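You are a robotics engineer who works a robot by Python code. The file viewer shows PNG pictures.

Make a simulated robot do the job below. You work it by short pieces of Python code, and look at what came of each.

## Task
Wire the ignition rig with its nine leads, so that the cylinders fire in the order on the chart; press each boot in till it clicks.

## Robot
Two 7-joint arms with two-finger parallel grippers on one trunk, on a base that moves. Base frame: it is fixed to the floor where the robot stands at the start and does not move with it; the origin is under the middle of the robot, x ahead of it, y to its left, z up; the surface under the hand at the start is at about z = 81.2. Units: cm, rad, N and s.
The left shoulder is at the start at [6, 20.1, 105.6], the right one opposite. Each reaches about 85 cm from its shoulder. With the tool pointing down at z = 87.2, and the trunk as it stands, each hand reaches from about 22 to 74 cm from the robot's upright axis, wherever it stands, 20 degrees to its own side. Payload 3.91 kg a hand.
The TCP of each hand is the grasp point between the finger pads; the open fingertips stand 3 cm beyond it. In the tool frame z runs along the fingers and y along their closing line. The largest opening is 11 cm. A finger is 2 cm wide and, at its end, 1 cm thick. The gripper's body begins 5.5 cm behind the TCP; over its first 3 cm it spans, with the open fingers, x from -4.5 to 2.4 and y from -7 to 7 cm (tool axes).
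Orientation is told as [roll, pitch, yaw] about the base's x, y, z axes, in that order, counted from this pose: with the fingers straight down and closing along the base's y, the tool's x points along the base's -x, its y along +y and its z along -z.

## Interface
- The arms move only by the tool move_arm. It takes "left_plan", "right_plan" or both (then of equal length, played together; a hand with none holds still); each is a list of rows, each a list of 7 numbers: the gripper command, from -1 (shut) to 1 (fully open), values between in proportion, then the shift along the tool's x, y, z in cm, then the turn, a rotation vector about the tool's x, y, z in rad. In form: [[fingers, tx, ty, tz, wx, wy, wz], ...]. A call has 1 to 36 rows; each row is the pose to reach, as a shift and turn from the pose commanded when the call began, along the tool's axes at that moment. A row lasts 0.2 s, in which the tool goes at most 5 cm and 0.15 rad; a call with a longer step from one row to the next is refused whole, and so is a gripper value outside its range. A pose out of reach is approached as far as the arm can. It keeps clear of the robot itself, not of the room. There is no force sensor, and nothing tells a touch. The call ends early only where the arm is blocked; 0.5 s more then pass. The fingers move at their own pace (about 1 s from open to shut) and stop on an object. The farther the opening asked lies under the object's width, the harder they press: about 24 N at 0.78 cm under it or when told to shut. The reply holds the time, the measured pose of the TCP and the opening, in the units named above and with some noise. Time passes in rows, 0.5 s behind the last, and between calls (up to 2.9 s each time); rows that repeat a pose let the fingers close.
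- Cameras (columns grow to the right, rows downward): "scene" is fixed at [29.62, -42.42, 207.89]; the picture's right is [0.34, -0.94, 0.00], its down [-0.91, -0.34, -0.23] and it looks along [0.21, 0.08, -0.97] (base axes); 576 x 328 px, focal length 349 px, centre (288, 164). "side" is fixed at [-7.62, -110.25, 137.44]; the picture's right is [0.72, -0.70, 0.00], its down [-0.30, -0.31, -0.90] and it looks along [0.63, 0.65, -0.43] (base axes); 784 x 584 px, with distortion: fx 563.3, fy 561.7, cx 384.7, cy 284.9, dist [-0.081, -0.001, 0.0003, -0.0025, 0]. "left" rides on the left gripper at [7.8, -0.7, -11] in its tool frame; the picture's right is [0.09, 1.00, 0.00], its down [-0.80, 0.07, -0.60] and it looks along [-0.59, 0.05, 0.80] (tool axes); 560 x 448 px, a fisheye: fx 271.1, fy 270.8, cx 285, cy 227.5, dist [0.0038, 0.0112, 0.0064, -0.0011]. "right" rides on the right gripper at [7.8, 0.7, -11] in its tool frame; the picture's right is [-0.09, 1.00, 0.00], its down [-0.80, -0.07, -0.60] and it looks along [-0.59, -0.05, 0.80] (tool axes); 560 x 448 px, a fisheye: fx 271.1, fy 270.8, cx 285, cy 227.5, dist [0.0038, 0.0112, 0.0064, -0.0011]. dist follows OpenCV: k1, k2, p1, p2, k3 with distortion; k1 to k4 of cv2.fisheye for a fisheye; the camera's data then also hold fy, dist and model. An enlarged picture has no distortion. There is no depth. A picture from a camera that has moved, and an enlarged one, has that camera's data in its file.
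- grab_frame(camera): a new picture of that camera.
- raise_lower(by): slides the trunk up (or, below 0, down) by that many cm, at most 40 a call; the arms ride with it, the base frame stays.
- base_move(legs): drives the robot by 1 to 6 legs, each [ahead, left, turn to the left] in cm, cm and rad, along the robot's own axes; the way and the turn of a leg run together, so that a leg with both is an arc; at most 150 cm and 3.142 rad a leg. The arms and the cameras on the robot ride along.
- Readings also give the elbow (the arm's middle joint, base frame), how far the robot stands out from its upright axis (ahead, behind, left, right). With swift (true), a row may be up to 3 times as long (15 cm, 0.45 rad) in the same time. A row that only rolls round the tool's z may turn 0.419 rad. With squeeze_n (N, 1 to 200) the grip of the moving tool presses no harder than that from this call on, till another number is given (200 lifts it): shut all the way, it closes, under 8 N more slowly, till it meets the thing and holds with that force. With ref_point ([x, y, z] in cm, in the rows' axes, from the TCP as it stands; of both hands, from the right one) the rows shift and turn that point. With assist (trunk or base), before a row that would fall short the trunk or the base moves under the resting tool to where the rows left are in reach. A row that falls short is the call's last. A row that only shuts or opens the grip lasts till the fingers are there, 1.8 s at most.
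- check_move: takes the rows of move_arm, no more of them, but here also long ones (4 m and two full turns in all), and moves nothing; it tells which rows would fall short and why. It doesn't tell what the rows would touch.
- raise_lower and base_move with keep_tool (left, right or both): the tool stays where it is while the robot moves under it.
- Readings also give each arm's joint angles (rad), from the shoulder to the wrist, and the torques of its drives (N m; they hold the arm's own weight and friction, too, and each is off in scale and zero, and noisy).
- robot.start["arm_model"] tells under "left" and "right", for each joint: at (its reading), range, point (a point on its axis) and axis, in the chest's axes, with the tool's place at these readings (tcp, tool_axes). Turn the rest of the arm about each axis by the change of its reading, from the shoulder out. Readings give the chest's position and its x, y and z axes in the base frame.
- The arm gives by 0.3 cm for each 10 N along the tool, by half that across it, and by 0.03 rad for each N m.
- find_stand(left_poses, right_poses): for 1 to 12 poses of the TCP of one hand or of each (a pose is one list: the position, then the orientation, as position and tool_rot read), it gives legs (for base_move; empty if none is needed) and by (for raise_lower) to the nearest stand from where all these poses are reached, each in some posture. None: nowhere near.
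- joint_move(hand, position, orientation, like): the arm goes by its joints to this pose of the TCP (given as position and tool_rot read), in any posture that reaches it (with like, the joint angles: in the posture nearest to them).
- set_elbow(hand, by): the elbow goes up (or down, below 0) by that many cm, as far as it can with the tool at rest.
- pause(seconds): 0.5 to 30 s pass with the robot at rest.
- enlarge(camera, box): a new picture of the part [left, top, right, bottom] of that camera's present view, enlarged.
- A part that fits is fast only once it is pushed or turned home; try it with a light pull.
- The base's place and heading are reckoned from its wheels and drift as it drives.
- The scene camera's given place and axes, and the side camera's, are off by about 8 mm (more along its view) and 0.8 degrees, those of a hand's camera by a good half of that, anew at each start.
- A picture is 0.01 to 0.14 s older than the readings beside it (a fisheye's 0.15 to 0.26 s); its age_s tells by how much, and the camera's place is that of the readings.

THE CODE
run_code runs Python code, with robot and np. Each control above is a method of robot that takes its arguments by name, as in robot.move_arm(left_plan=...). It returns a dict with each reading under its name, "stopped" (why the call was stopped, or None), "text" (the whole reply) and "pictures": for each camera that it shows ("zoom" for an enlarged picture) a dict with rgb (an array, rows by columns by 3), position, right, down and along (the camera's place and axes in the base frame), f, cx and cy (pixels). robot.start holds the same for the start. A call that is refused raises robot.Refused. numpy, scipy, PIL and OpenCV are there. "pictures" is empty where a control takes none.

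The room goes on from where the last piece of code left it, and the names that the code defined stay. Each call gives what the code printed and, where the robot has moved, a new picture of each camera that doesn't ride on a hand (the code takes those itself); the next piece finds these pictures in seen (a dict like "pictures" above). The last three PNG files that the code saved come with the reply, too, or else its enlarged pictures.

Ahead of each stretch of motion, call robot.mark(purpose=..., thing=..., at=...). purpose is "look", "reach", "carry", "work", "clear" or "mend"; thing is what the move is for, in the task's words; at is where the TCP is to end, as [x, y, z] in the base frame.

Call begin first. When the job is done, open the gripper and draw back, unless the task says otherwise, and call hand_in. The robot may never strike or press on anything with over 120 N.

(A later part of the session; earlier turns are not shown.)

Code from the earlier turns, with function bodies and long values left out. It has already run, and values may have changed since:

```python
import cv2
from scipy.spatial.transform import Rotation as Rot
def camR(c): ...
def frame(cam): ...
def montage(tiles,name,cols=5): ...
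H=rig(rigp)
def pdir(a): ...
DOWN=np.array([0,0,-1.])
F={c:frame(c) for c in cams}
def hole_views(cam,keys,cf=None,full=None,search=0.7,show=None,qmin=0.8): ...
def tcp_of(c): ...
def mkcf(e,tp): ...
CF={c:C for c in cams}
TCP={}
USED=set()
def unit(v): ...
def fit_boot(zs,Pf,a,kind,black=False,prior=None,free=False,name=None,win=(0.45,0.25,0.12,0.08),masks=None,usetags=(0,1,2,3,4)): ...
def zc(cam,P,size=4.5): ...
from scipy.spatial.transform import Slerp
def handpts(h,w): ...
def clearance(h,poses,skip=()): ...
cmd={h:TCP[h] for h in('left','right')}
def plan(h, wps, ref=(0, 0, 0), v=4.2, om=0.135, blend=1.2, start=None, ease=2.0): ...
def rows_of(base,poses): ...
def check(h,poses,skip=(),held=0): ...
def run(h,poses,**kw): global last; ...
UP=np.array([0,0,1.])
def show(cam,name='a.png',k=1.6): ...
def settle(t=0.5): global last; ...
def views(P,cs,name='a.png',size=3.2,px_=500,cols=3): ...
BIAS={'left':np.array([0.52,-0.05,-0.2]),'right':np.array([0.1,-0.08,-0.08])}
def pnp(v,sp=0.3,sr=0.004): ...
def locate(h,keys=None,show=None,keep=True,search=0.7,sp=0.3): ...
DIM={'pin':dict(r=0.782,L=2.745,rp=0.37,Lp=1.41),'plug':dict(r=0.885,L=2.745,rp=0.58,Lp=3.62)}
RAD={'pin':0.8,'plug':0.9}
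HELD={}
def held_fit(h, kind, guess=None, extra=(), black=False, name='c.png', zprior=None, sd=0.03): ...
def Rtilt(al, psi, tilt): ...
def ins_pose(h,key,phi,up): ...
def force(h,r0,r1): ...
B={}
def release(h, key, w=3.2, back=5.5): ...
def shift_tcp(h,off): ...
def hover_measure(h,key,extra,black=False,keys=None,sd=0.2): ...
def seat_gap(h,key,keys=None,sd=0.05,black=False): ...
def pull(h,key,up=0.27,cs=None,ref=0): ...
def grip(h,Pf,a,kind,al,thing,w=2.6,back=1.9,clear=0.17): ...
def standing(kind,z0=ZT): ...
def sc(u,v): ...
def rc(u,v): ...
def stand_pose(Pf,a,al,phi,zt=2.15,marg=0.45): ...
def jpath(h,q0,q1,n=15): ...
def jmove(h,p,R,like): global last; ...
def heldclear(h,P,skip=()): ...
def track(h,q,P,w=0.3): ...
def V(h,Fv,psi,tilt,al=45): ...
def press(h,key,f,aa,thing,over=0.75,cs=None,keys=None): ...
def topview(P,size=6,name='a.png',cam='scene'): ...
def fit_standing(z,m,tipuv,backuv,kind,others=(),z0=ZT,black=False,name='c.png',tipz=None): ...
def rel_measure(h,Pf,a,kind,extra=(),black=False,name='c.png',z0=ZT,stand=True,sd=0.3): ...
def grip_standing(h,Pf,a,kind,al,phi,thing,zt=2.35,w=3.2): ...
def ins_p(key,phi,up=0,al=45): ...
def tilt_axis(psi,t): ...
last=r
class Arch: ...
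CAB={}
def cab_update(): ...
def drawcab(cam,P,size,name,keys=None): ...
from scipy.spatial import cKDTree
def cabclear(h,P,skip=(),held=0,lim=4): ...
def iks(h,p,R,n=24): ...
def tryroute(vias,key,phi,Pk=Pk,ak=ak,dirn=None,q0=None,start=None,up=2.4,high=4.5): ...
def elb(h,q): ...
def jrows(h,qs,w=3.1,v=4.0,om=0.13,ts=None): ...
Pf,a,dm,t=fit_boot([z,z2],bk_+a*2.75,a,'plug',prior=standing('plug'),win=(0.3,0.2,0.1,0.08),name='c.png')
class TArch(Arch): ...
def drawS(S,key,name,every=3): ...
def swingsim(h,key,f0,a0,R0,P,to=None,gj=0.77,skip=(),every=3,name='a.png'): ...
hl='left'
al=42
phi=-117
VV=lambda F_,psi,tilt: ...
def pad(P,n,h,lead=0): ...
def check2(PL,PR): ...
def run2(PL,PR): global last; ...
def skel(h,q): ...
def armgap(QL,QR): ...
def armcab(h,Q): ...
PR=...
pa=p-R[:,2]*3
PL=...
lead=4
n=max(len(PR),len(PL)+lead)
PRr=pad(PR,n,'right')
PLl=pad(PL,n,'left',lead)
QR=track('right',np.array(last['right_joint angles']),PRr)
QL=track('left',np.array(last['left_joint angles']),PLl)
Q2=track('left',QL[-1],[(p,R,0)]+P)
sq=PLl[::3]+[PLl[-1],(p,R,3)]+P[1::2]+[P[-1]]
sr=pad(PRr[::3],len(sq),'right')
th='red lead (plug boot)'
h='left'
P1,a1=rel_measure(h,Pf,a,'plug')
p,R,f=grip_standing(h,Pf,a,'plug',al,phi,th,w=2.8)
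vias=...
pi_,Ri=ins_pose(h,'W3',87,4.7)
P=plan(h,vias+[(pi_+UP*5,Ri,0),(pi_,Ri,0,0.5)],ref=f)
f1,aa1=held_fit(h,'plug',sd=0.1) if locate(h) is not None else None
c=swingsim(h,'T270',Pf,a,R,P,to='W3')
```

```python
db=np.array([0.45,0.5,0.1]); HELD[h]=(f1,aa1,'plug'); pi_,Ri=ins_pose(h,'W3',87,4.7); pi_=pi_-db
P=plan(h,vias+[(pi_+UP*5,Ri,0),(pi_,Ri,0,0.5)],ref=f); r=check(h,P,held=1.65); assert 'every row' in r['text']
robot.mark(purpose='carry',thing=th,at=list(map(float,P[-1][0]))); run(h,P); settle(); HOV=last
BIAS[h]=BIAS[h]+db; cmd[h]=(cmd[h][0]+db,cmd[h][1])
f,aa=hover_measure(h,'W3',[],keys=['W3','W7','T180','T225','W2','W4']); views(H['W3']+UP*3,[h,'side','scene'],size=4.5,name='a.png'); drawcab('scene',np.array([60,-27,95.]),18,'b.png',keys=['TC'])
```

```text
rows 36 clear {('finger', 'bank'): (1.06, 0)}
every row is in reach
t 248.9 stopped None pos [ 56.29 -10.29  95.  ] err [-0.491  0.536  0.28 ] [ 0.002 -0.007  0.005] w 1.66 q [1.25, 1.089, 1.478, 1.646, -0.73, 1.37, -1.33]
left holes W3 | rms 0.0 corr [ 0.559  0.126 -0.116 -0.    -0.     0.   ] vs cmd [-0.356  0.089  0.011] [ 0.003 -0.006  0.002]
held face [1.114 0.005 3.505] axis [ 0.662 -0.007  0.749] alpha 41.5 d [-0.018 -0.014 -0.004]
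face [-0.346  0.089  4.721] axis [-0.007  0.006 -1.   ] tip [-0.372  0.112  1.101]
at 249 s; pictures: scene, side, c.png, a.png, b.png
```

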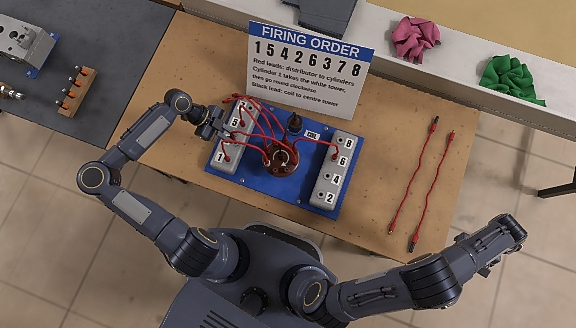

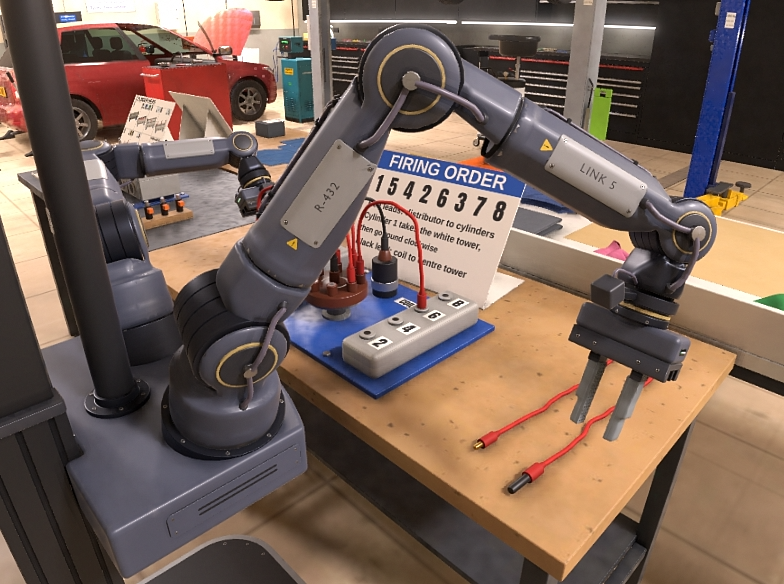

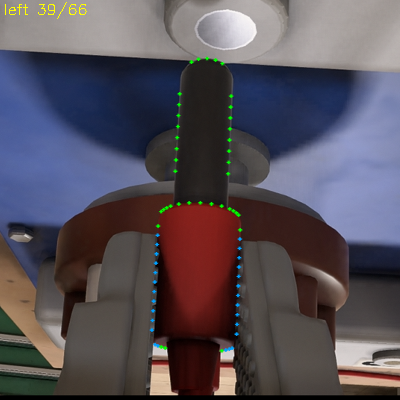

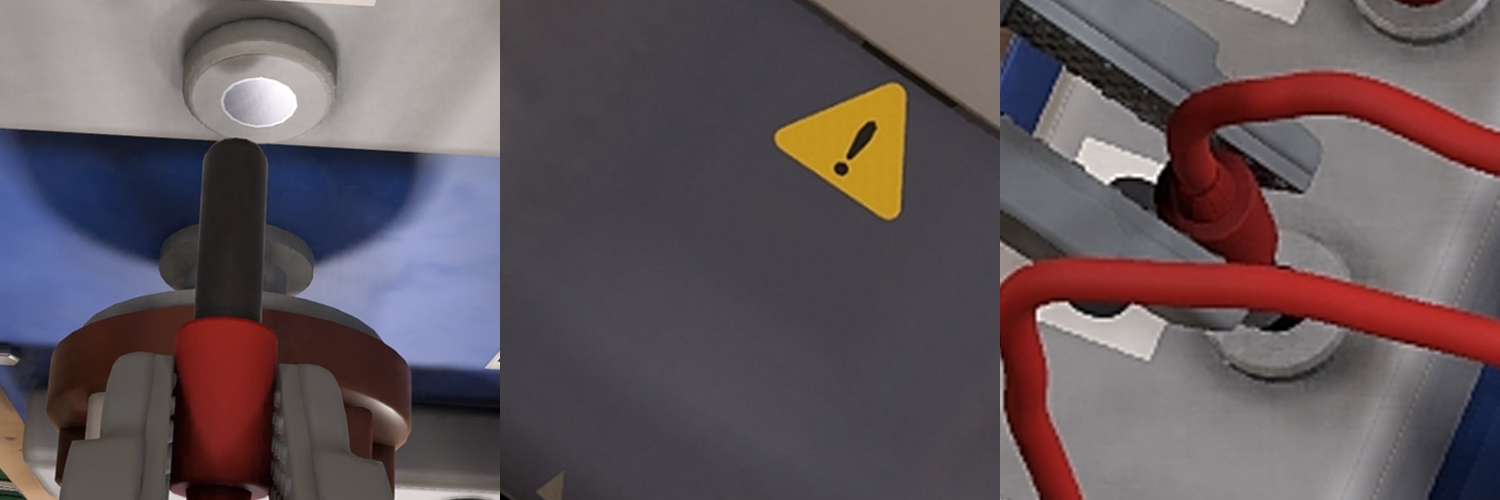

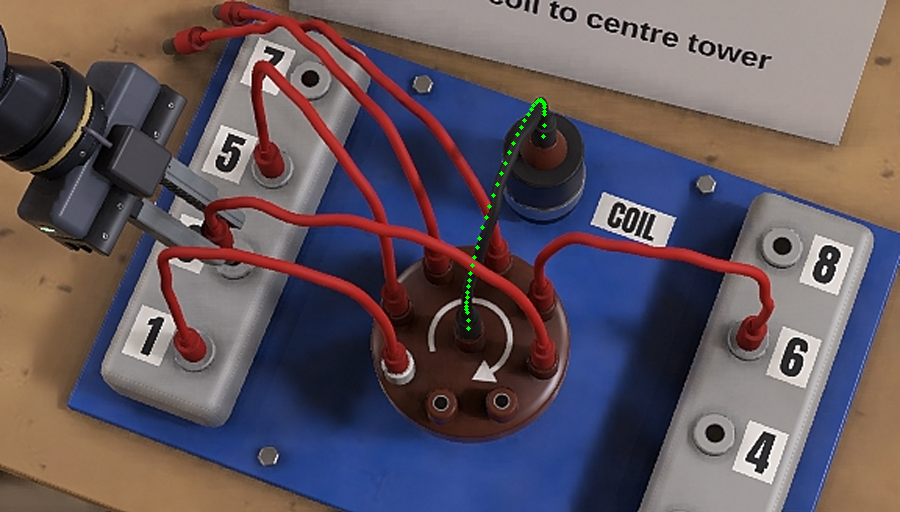

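```python
show('left','a.png',1.6)
def boot_rays(h,keys):
    out=[]
    for k in keys:
        kind='plug' if k[0]=='W' else 'pin'; z=zc(h,H[k]+UP*1.4,3.5); r0=unit(H[k]-z['position'])
        P_,a_,dm,t=fit_boot([z],H[k],DOWN,kind,black=k in('TC','COIL'),prior=lambda P,aa:np.r_[(P-H[k])@r0/0.3,(aa-DOWN)/0.01],win=(0.5,0.3,0.15,0.08),usetags=TAGS,name='c.png')
        print(k,P_-H[k],a_); out.append((k,P_,z['position']))
    return out
```

```text
at 249 s; pictures: a.png
```

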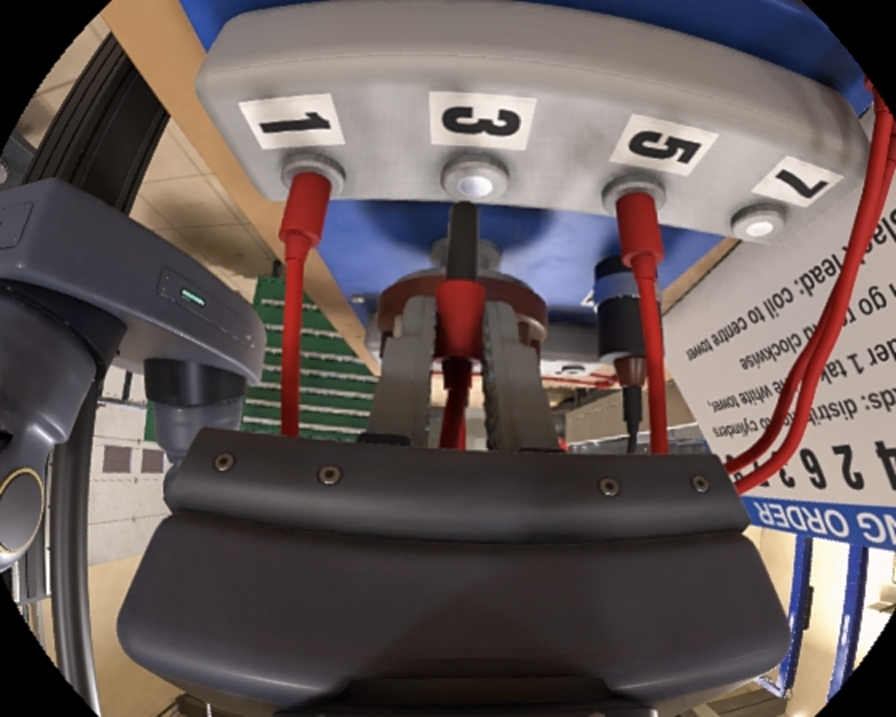

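```python
def locate2(h,holes,boots,sp=0.3,name='b.png',qmin=0.7):
    full=frame(h); F[h]=full; CF[h]=mkcf(np.r_[BIAS[h],0,0,0],tcp_of(full)[0])
    v,t=hole_views(h,holes,cf=CF[h],full=full,search=0.8,qmin=qmin); tiles=[cv2.resize(x,(300,300)) for x in t]
    for k in boots:
        kind='plug' if k[0]=='W' else 'pin'; z=zc(h,H[k]+UP*1.4,3.5); r0=unit(H[k]-z['position'])
        P_,a_,dm,tl=fit_boot([z],H[k],DOWN,kind,black=k in('TC','COIL'),prior=lambda P,aa:np.r_[(P-H[k])@r0/0.05,(aa-DOWN)/0.01],win=(0.6,0.3,0.15,0.08),usetags=(0,2,3))
        v['obs'].append((k,unit(camR(CF[h](full))@(P_-z['position'])))); tiles.append(cv2.resize(tl[0],(300,300)))
    e,tp=pnp(v,sp=sp); CF[h]=mkcf(e,tp); p,R=tcp_of(full); TCP[h]=(p+e[:3],Rot.from_rotvec(e[3:]).as_matrix()@R)
    if len(v['obs'])>=2 and v['rms']<2.5: BIAS[h]=e[:3].copy()
    print(h,' '.join(k for k,_ in v['obs']),'| rms %.1f'%v.get('rms',0),'corr',e,'vs cmd',TCP[h][0]-cmd[h][0])
    if name: montage(tiles,name,5)
    return v
v=locate2(h,['W3','W7'],['W1','W5'])
def where(h,key,f,aa): p,R=TCP[h]; print('face',p+R@f-H[key],R@aa,'tip',p+R@(f+aa*DIM[HELD[h][2]]['Lp'])-H[key])
f2,aa2=held_fit(h,'plug',guess=(f,aa),extra=['scene'],sd=0.15,name='c.png'); where(h,'W3',f2,aa2)
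```

```text
left W3 W1 W5 | rms 1.1 corr [ 0.569  0.116 -0.11  -0.     0.002 -0.006] vs cmd [-0.345  0.079  0.018]
held face [1.074 0.014 3.587] axis [ 0.675 -0.009  0.738] alpha 42.4 d [-0.04   0.009  0.082]
face [-0.346 -0.005  4.692] [-0.01   0.023 -1.   ] tip [-0.383  0.08   1.073]
at 249 s; pictures: b.png, c.png
```

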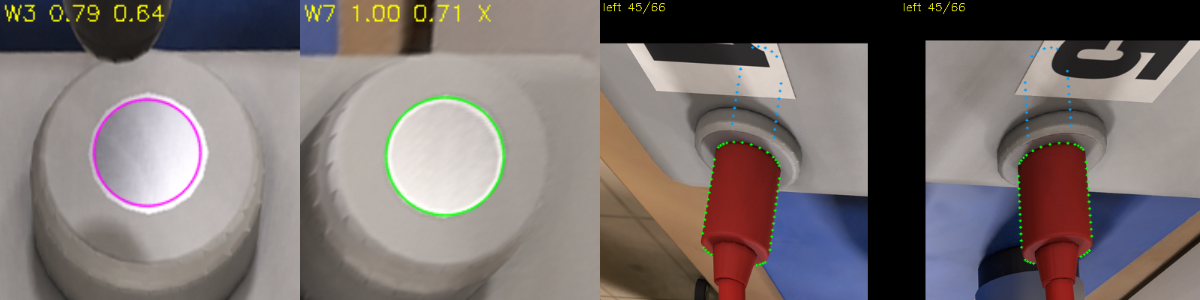

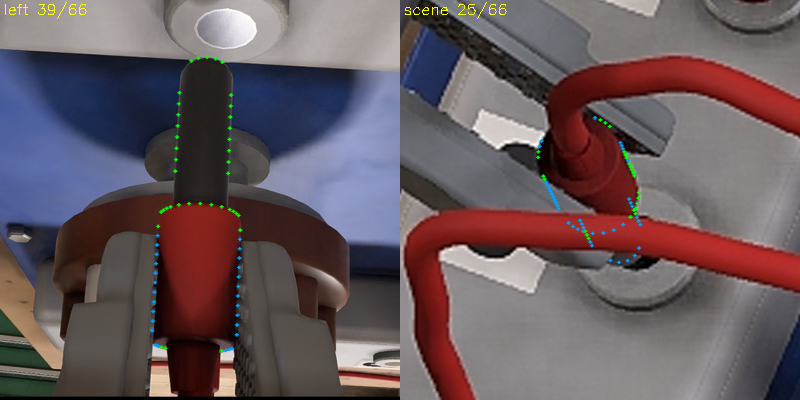

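```python
LM=None
def seat_gap(h,key,keys=None,sd=0.05,black=False):
    if LM: locate2(h,*LM,name=None)
    else:
        if keys is None: keys=sorted([k for k in H if k not in USED and k!=key],key=lambda k:np.linalg.norm(H[k]-H[key]))[:5]
        locate(h,keys=keys,keep=False)
    d=TCP[h][0]+TCP[h][1]@HELD[h][0]-H[key]; print('  face rel. seat',d,'force',force(h,HOV,last)); return d
LM=(['W7'],['W1','W5'])
d=press(h,'W3',(f+f2)/2,unit(aa+aa2),th,cs=[h,'scene'])
if d[2]<0.15: pull(h,'W3',cs=[h,'scene'])
```

```text
t 251.9 stopped None pos [ 56.63 -10.21  90.36] err [-0.571  0.024  1.003] [-0.006  0.002  0.007] w 1.66 q [1.25, 1.178, 1.408, 1.635, -0.792, 1.319, -1.384]
left W7 W1 W5 | rms 0.4 corr [ 0.441  0.057 -0.041 -0.    -0.001 -0.001] vs cmd [-0.014  0.061  0.73 ]
  face rel. seat [-0.013  0.046 -0.013] force [-1.748  3.603 15.081]
t 252.6 stopped None pos [ 56.66 -10.24  90.37] err [-0.541 -0.006 -0.007] [0.001 0.01  0.005] w 1.66 q [1.248, 1.169, 1.407, 1.639, -0.791, 1.321, -1.379]
left W7 W1 W5 | rms 0.2 corr [ 0.497  0.04  -0.181  0.    -0.003 -0.   ] vs cmd [ 0.019  0.039 -0.278]
  face rel. seat [-0.001  0.042 -0.009] force [-2.323  1.331 -5.003]
at 253 s; pictures: scene, side, a.png, b.png
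```

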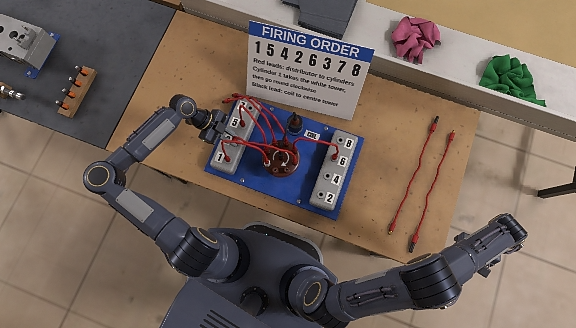

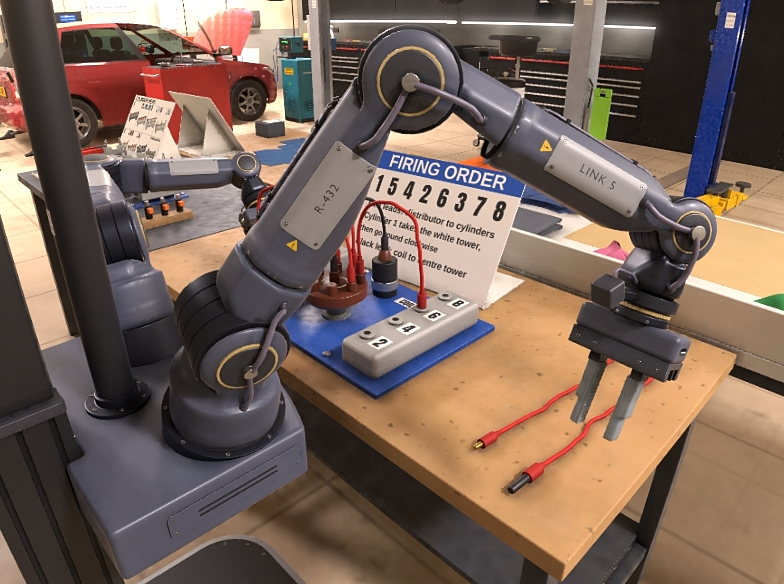

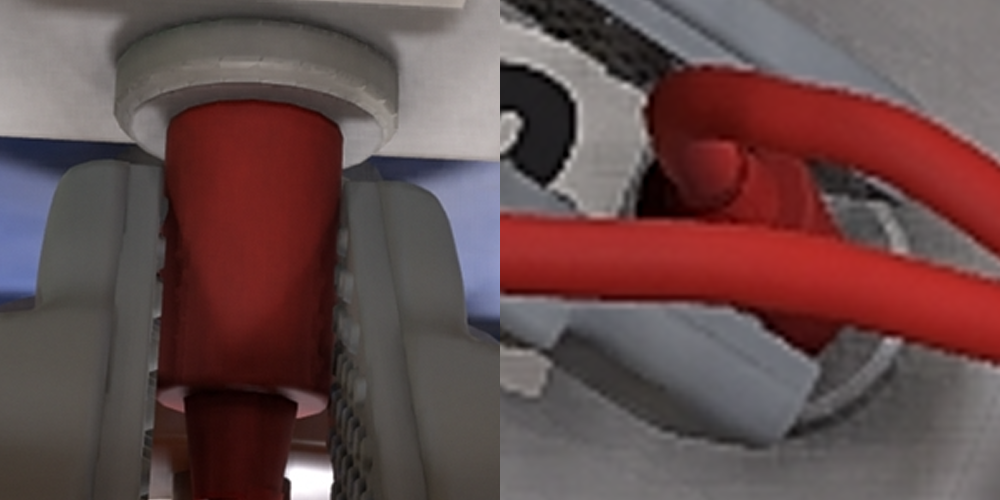

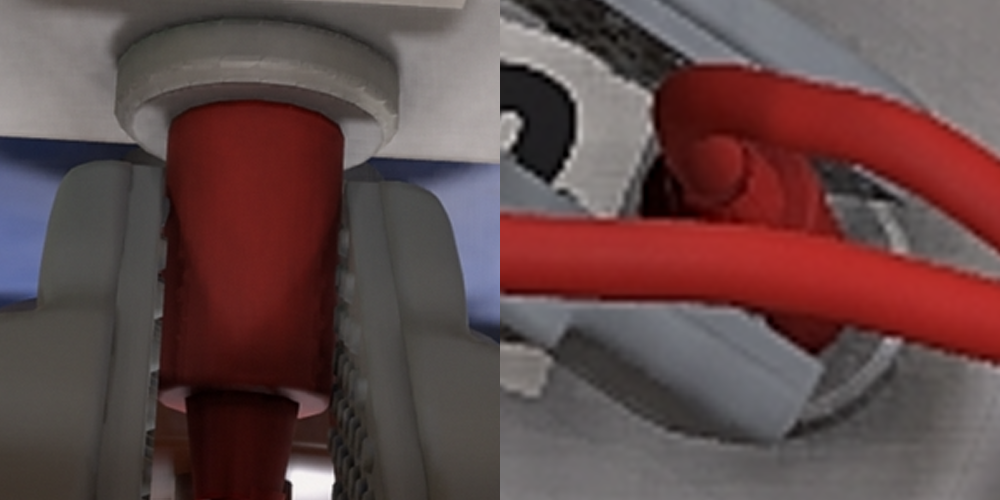

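```python
CAB['T270']=c
z,m=topview(np.array([72,-8,90.]),11,'a.png','scene'); views(np.array([71,-7,91.]),['left','side'],size=11,name='b.png',px_=650); z3,m3=topview(np.array([73,-2,83.]),5,'c.png','scene')
```

```text
at 253 s; pictures: a.png, b.png, c.png
```

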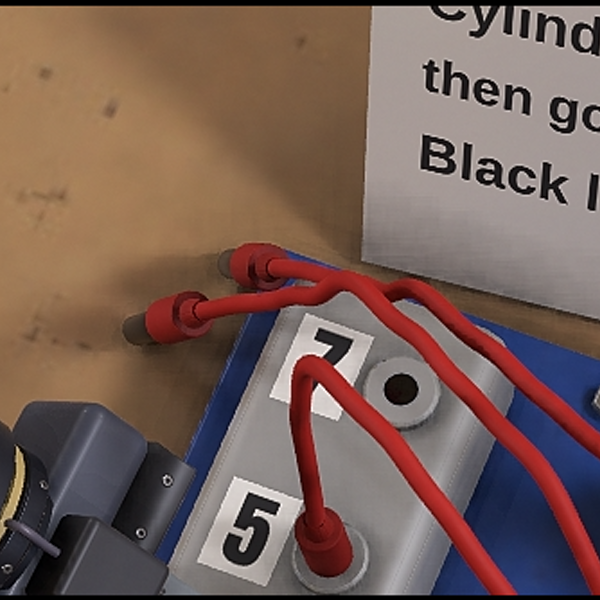

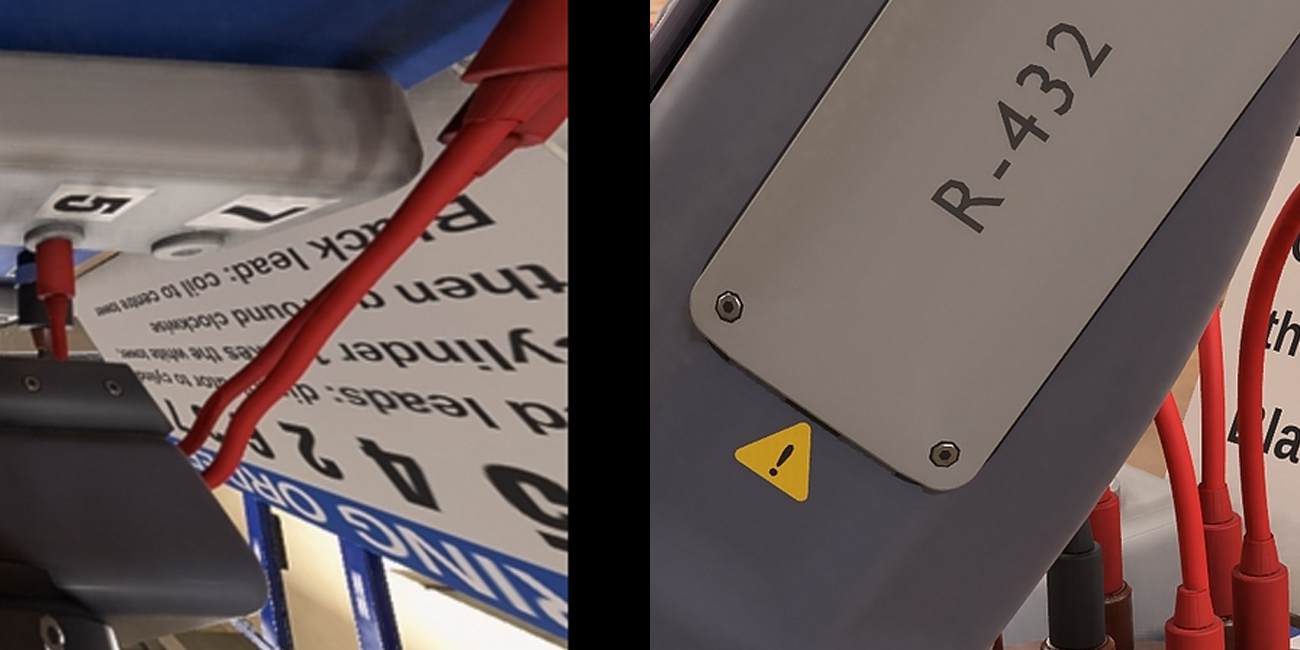

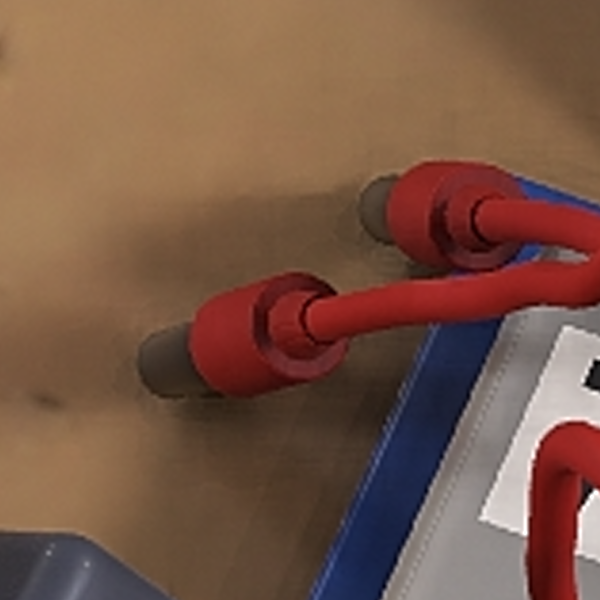

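```python
Pf,a=fit_standing(z3,m3,(165,366),(301,325),'plug',name='b.png'); print(Pf-B['T45'][0],a-B['T45'][1]); B['T45']=(Pf,a,'plug')
P0,a0=fit_standing(z3,m3,(385,210),(476,215),'plug',name='c.png'); B['T0']=(P0,a0,'plug')
for k in('T45','T0'): CAB[k]=Arch(H[k],DOWN,B[k][0],B[k][1])
def bootgap(h,P,key):
    P_,a_,kind=B[key]; X=np.array([P_+a_*s for s in np.linspace(-2.8,3.4,25)]); tr=cKDTree(X)
    return round(min(tr.query(np.vstack(list(handpts(h,w).values()))@R.T+p)[0].min() for p,R,w in P)-RAD[kind],2)
for phi in(85,100,115,130):
    p,R,f=stand_pose(Pf,a,45,phi,zt=2.35); print(phi,np.round(p-R[:,2]*20.5),bootgap(h,[(p,R,2.9)],'T0'),clearance(h,[(p,R,2.9)]),cabclear(h,[(p,R,2.9)],skip=('T45',)))
```

```text
face [71.925 -1.319 82.934] axis [ 0.047  0.571 -0.819] psi 85 tilt 55 tip [72.096  0.749 79.968]
[-0.039 -0.025  0.06 ] [-0.01  0.   -0.  ]
face [75.214 -3.651 83.073] axis [ 0.275  0.429 -0.86 ] psi 57 tilt 59 tip [76.209 -2.097 79.959]
85 [ 72.   2. 107.] 0.02 {} {('T0', 'finger'): (0.6, 0), ('T0', 'body'): (2.8, 0)}
100 [ 68.   2. 106.] 0.29 {} {('T0', 'finger'): (0.8, 0), ('T0', 'body'): (3.1, 0)}
115 [ 64.   1. 106.] 0.86 {} {('T0', 'finger'): (1.4, 0), ('T0', 'body'): (3.3, 0)}
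130 [ 61.  -1. 104.] 1.3 {('finger', 'bank'): (1.03, 0)} {('T90', 'body'): (2.7, 0), ('T0', 'finger'): (1.9, 0), ('T0', 'body'): (3.4, 0)}
at 253 s; pictures: b.png, c.png
```

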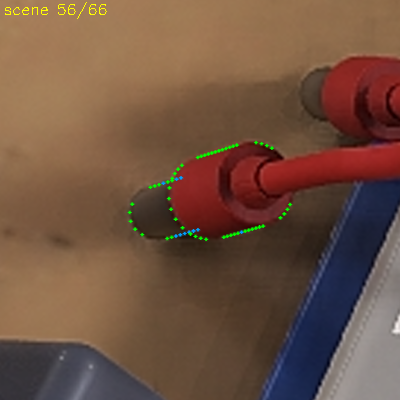

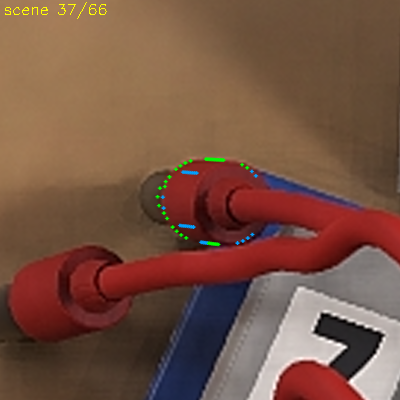

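```python
al=45; phi=114; p,R,f=stand_pose(Pf,a,al,phi,zt=2.35); pa=p-R[:,2]*3
rel,bk=release(h,'W3',3.2,6.5); Rm=Slerp([0,1],Rot.from_matrix([bk[1],R]))
PA=rel+plan(h,[bk,(np.array([64,1.5,95.5]),Rm(0.6).as_matrix(),3.0),(pa-R[:,2]*3+[0,0.5,0],R,2.9),(pa,R,2.9,0.6)],start=rel[-1],blend=0.9)
print(cabclear(h,PA[3:]),bootgap(h,PA,'T45'),bootgap(h,PA,'T0')); check(h,PA,skip=('W3',)); QA=track(h,np.array(last['left_joint angles']),PA)
HS=HELD[h]; HELD[h]=(f,pdir(al),'plug'); VV=lambda F_,psi,tilt:V(h,F_,psi,tilt,al)
vias=[(p+[-0.5,1,5],R,0),VV([69,-1,100],112,55),VV([58,-11,116],130,35),VV([48,-26,119],180,28),VV([50,-42,114],228,42),VV([55.5,-48.5,103],258,72)]
pi_,Ri=ins_pose(h,'W4',266,4.7); P=plan(h,vias+[(pi_+UP*4,Ri,0),(pi_,Ri,0,0.5)],ref=f,start=(p,R,0)); print(len(P),heldclear(h,P),cabclear(h,P,skip=('T45',),held=1.65))
Q2=track(h,QA[-1],[(p,R,0)]+P); print(np.round(Q2[::4],2)); c=swingsim(h,'T45',Pf,a,R,P,to='W4')
sq=PA[1::3]+[(p,R,3)]+P[1::2]+[P[-1]]; print(robot.check_move(left_plan=rows_of(cmd[h],sq))['text']); HELD[h]=HS
```

```text
{('T45', 'finger'): (1.4, 8), ('T45', 'body'): (3.7, 8), ('T0', 'finger'): (3.0, 8), ('T270', 'finger'): (2.4, 0)} 1.2 2.5
rows 12 clear {('finger', 'bank'): (1.04, 1), ('finger', 'W3'): (0.51, 0)}
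every row is in reach
max err 0.00 margin [1.012 0.897 1.193 1.035 1.804 0.618 1.503] end [ 0.896  0.896  0.929  1.438 -1.058  0.893 -1.024]
36 {'table': (0.97, 0), 'W4': (0.8, 35)} {('T315', 'body'): (2.8, 35), ('T0', 'finger'): (1.9, 0), ('T0', 'body'): (3.9, 0), ('T0', 'boot'): (2.9, 0)}
max err 0.00 margin [1.174 0.645 1.611 0.831 1.769 0.009 0.694] end [-1.077  1.414 -0.539  0.879 -0.258  1.72   2.3  ]
[[ 0.86  0.96  0.88  1.41 -1.09  0.85 -1.01]
 [ 0.79  0.8   0.95  1.23 -0.87  1.25 -1.09]
 [ 0.52  0.58  0.82  1.16 -0.73  1.63 -0.85]
 [ 0.12  0.44  0.58  1.14 -0.64  1.94 -0.45]
 [-0.18  0.39  0.35  1.2  -0.37  2.    0.22]
 [-0.41  0.38  0.22  1.27 -0.2   1.87  0.89]
 [-0.66  0.47  0.12  1.31 -0.22  1.63  1.54]
 [-0.91  0.75 -0.09  1.21 -0.38  1.59  2.03]
 [-1.05  1.2  -0.37  0.93 -0.37  1.75  2.28]
 [-1.08  1.41 -0.54  0.88 -0.26  1.72  2.3 ]]
twist,force N,span,hand,others [(1.0, 0.2, 26.0, 2.1, 2.1), (14.0, 0.2, 25.0, 2.9, 2.5), (33.0, 0.3, 25.0, 3.4, 2.4), (62.0, 0.3, 25.0, 3.5, 2.4), (94.0, 0.3, 26.0, 3.6, 1.7), (130.0, 0.3, 27.0, 3.7, 1.5), (164.0, 0.3, 28.0, 3.7, 1.9), (192.0, 0.3, 27.0, 3.7, 1.9), (220.0, 0.3, 28.0, 3.7, 2.2), (233.0, 0.3, 26.0, 3.7, 2.0), (242.0, 0.3, 25.0, 3.7, 1.2), (246.0, 0.4, 22.0, 3.6, 1.2), (245.0, 0.4, 22.0, 3.6, 1.1), (242.0, 0.4, 22.0, 3.6, 1.1)]
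every row is in reach
at 253 s; pictures: scene, side, a.png
```

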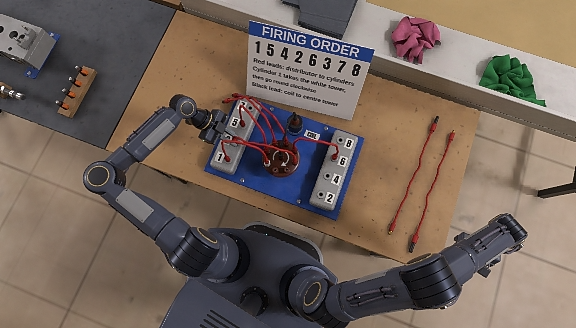

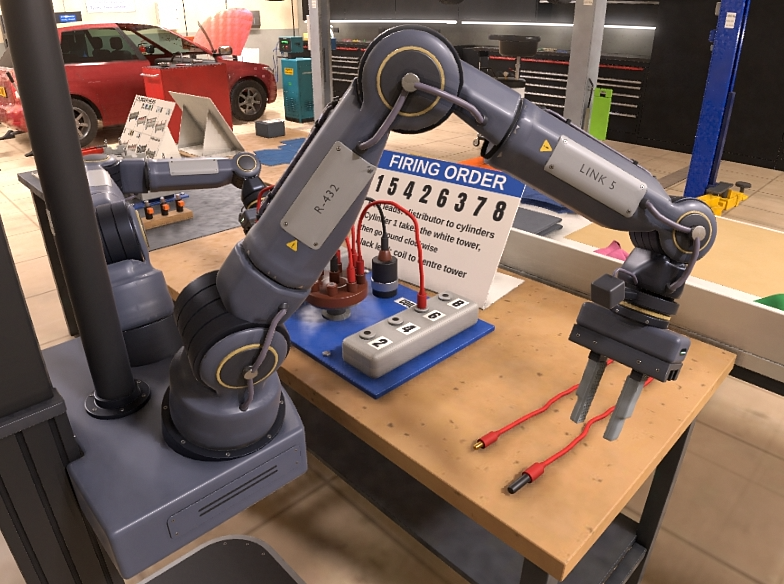

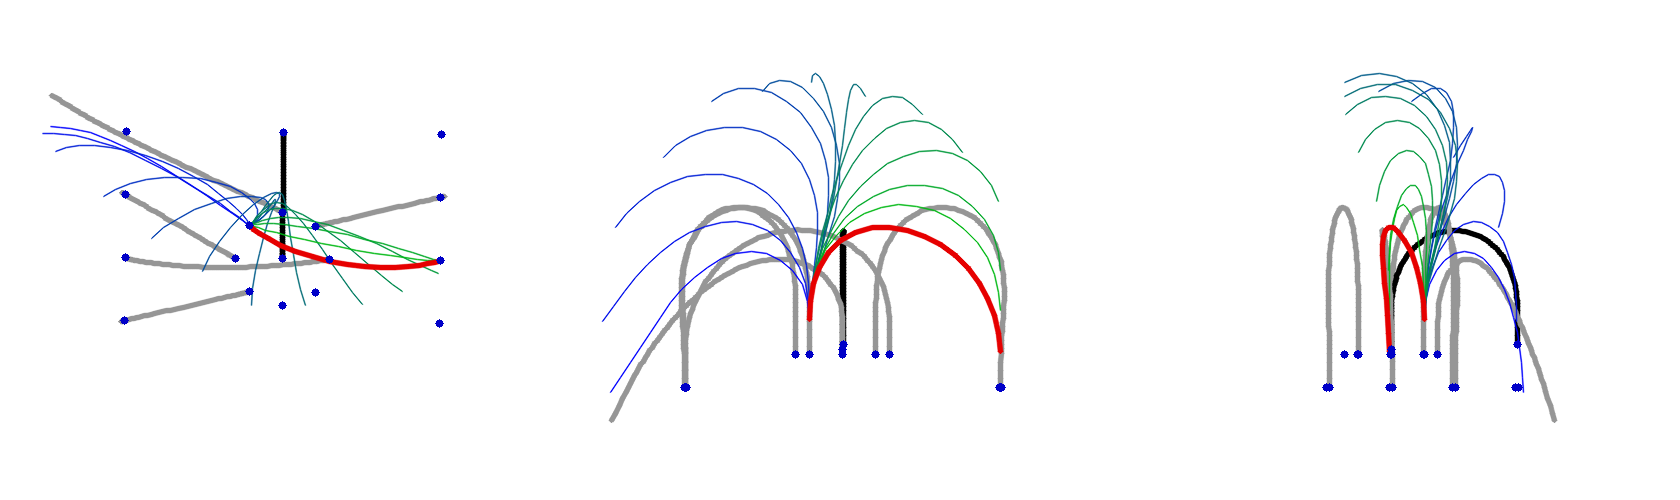

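```python
robot.mark(purpose='clear',thing=th,at=list(map(float,bk[0]))); run(h,PA[:4]); USED.add('W3'); LM=None
robot.mark(purpose='reach',thing=th,at=list(map(float,pa))); run(h,PA[4:]); settle()
P1,a1=rel_measure(h,Pf,a,'plug'); show('left','a.png',1.5)
```

```text
t 254.5 stopped None pos [56.85 -6.77 94.28] err [-0.562  0.098  0.098] [-0.008 -0.002  0.005] w 3.17 q [1.276, 1.105, 1.47, 1.55, -0.717, 1.435, -1.433]
t 256.5 stopped None pos [69.19 -1.74 89.31] err [-0.891 -0.195  0.05 ] [-0.006 -0.003  0.006] w 2.88 q [1.016, 1.002, 1.169, 1.484, -1.267, 1.021, -0.929]
left holes  | rms 0.0 corr [ 0.497  0.04  -0.181  0.     0.     0.   ] vs cmd [-0.339 -0.056 -0.076] [-0.003 -0.001  0.008]
seen [71.883 -1.052 82.96 ] [ 0.058  0.553 -0.831] d [-0.042  0.267  0.026] [ 0.011 -0.018 -0.012] in tool [1.35  0.398 6.453] [0.69  0.005 0.723] tip [72.094  0.949 79.951]
at 257 s; pictures: scene, side, c.png, a.png
```

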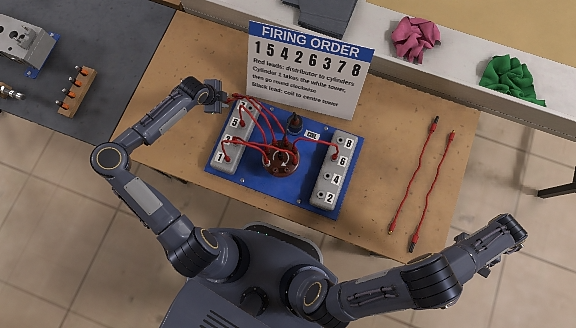

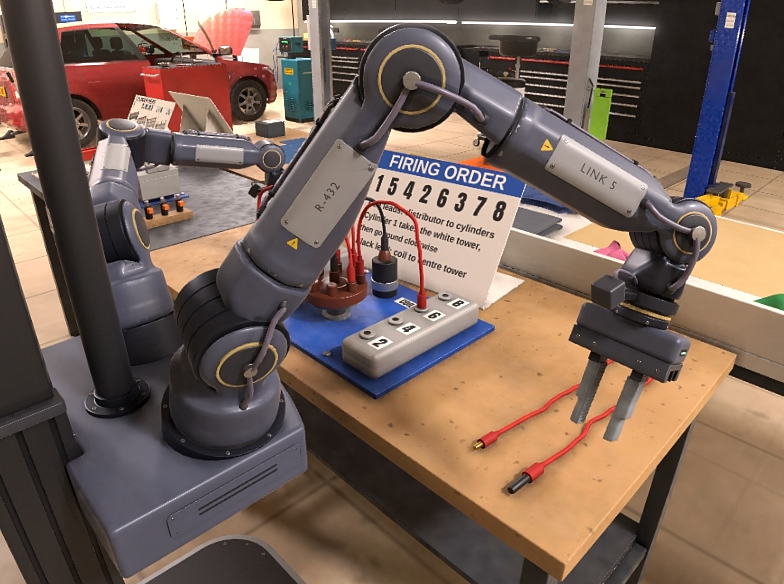

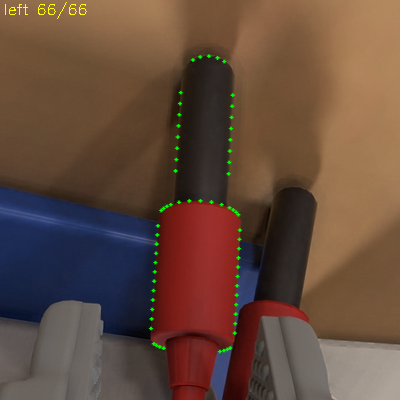

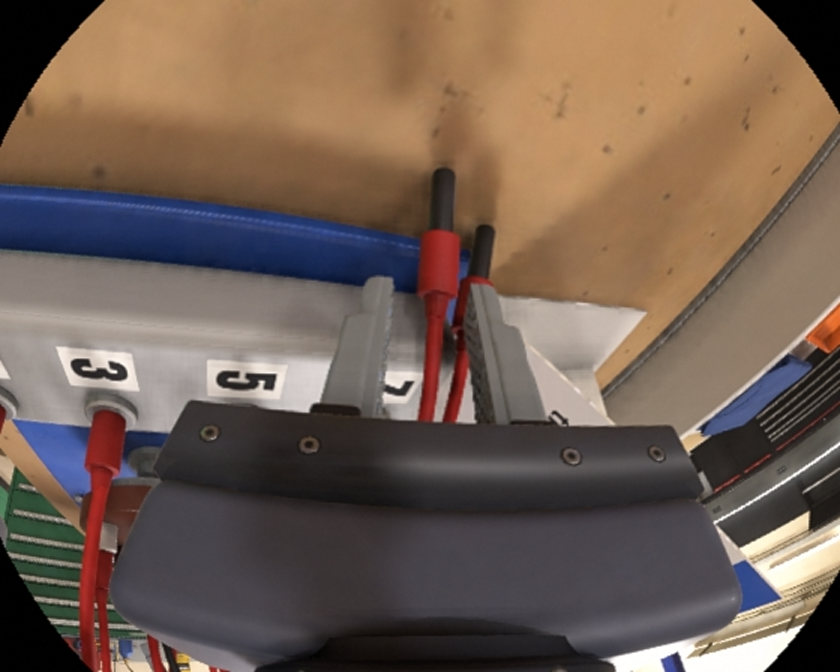

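```python
shift_tcp(h,Pf-P1); locate(h,keys=[])
P0n,a0n,dm,t=fit_boot([zc(h,P0+a0,4.5),zc('scene',P0)],P0,a0,'plug',prior=standing('plug'),win=(0.4,0.2,0.1,0.08),name='b.png'); print(P0n,a0n); B['T0']=(P0n,a0n,'plug'); CAB['T0']=Arch(H['T0'],DOWN,P0n,a0n)
g=bootgap(h,[(p,R,2.8),(p,R,1.7)],'T0'); print(g); assert g>0.4
p,R,f=grip_standing(h,Pf,a1,'plug',al,phi,th,w=2.8); print(last[h+'_width']); settle(); locate(h); f1,aa1=held_fit(h,'plug',sd=0.1); show('left','a.png',1.5)
```

```text
left holes  | rms 0.0 corr [ 0.539 -0.227 -0.207  0.     0.     0.   ] vs cmd [0. 0. 0.] [0. 0. 0.]
[75.235 -3.57  82.897] [ 0.243  0.488 -0.838]
0.92
{}
t 258.5 stopped None pos [70.6  -1.49 86.73] err [-0.432  0.365  0.271] [-0.     0.004  0.001] w 1.69 q [0.99, 1.066, 1.134, 1.421, -1.279, 0.99, -0.97]
1.69
left holes  | rms 0.0 corr [ 0.539 -0.227 -0.207  0.     0.     0.   ] vs cmd [0.191 0.227 0.017] [0.004 0.005 0.001]
held face [ 1.047 -0.018  3.579] axis [ 0.701 -0.018  0.713] alpha 44.5 d [-0.097 -0.018  0.086]
at 259 s; pictures: scene, side, b.png, c.png, a.png
```

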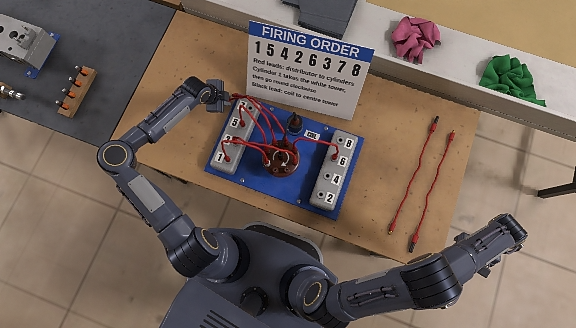

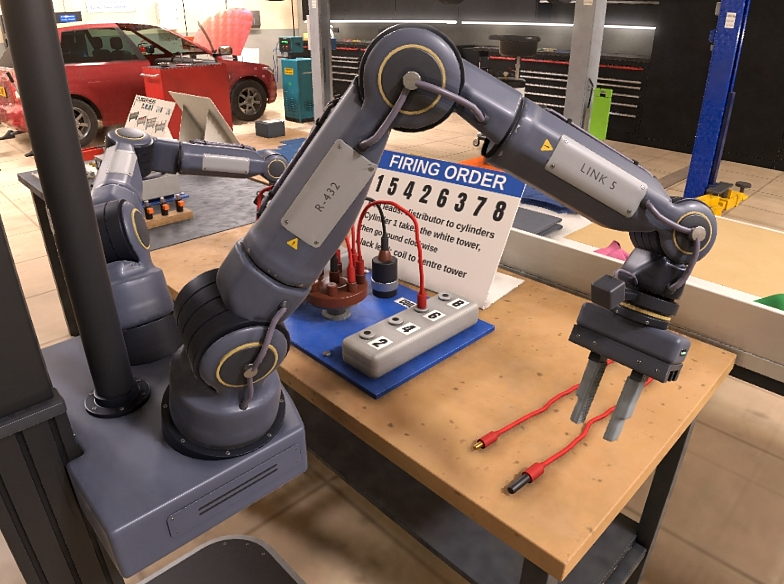

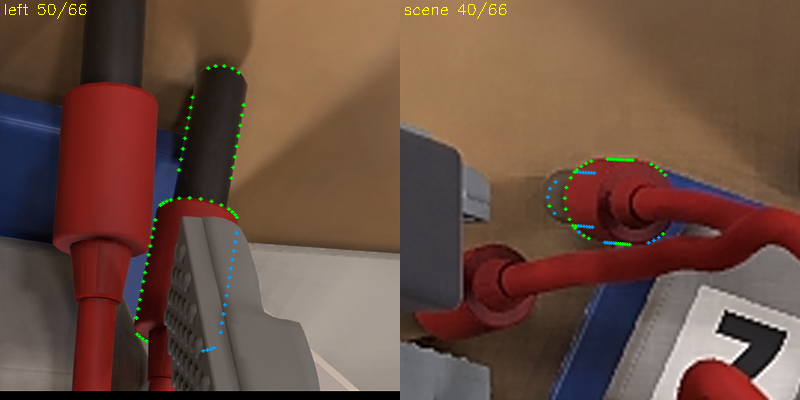

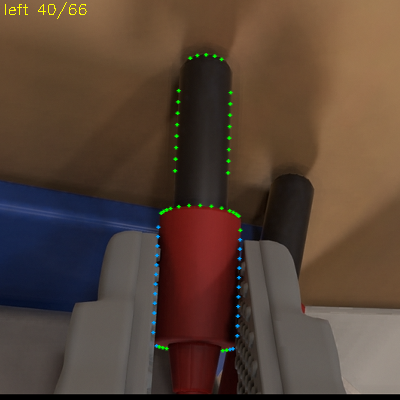

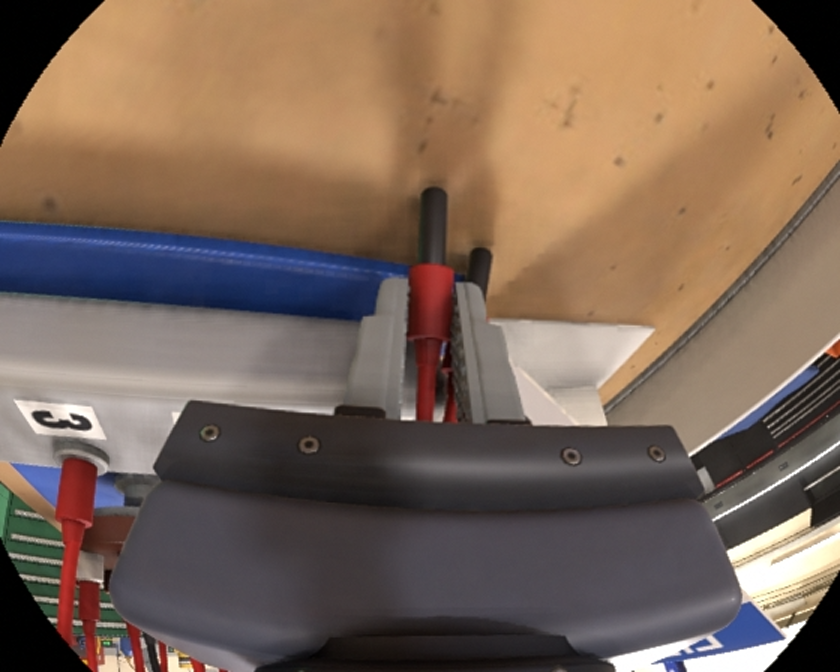

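```python
HELD[h]=(f1,aa1,'plug'); db=np.array([-0.05,-0.55,0])
vias=[(p+[-0.5,1,5],R,0),VV([69,-1,100],112,57),VV([58,-11,116],130,42),VV([47.5,-26,118],180,36),VV([49.5,-42,113.5],228,46),VV([55.5,-48.5,103],258,74)]
pi_,Ri=ins_pose(h,'W4',266,4.7); pi_=pi_-db; P=plan(h,vias+[(pi_+UP*4,Ri,0),(pi_,Ri,0,0.5)],ref=f); r=check(h,P,held=1.65); print(heldclear(h,P),cabclear(h,P,skip=('T45',),held=1.65))
c=swingsim(h,'T45',Pf,a,R,P,to='W4',name='x.png'); assert 'every row' in r['text']
robot.mark(purpose='carry',thing=th,at=list(map(float,P[-1][0]))); run(h,P); settle(); HOV=last
BIAS[h]=BIAS[h]+np.array([-0.4,-0.1,0]); cmd[h]=(cmd[h][0]+db,cmd[h][1])
v=locate2(h,['W2','W4','W8'],['W6'],name=None); f,aa=held_fit(h,'plug',extra=['side'],sd=0.2); where(h,'W4',f,aa)
views(H['W4']+UP*3,[h,'side','scene'],size=4.5,name='a.png'); drawcab('scene',np.array([60,-27,95.]),18,'b.png',keys=['TC'])
```

```text
rows 35 clear {}
every row is in reach
{'table': (0.87, 0), 'W4': (0.8, 34)} {('T315', 'body'): (2.2, 34), ('T0', 'finger'): (2.1, 0), ('T0', 'boot'): (3.2, 0)}
twist,force N,span,hand,others [(2.0, 0.2, 26.0, 2.2, 2.5), (15.0, 0.2, 25.0, 3.0, 2.7), (34.0, 0.2, 25.0, 3.5, 2.6), (64.0, 0.3, 26.0, 3.7, 2.6), (96.0, 0.3, 27.0, 3.8, 2.1), (133.0, 0.3, 27.0, 3.8, 1.8), (166.0, 0.3, 27.0, 3.8, 2.0), (196.0, 0.3, 27.0, 3.8, 2.1), (221.0, 0.3, 27.0, 3.8, 2.2), (235.0, 0.3, 26.0, 3.8, 1.7), (242.0, 0.3, 23.0, 3.7, 1.1), (246.0, 0.4, 21.0, 3.6, 1.2), (242.0, 0.4, 21.0, 3.6, 1.1), (242.0, 0.4, 21.0, 3.6, 1.1)]
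t 267.2 stopped None pos [ 56.55 -47.57  94.97] err [-0.275  0.429  0.245] [ 0.003  0.007 -0.   ] w 1.66 q [-0.838, 1.312, 0.028, 0.944, -0.714, 1.815, 2.524]
left W2 W4 W8 W6 | rms 0.6 corr [ 0.374 -0.397 -0.143 -0.    -0.001 -0.001] vs cmd [0.049 0.535 0.051]
held face [0.988 0.023 3.723] axis [ 0.724 -0.002  0.69 ] alpha 46.4 d [-0.058  0.04   0.144]
face [0.004 0.672 4.686] [-0.024 -0.034 -0.999] tip [-0.082  0.551  1.069]
at 268 s; pictures: scene, side, c.png, a.png, b.png
```

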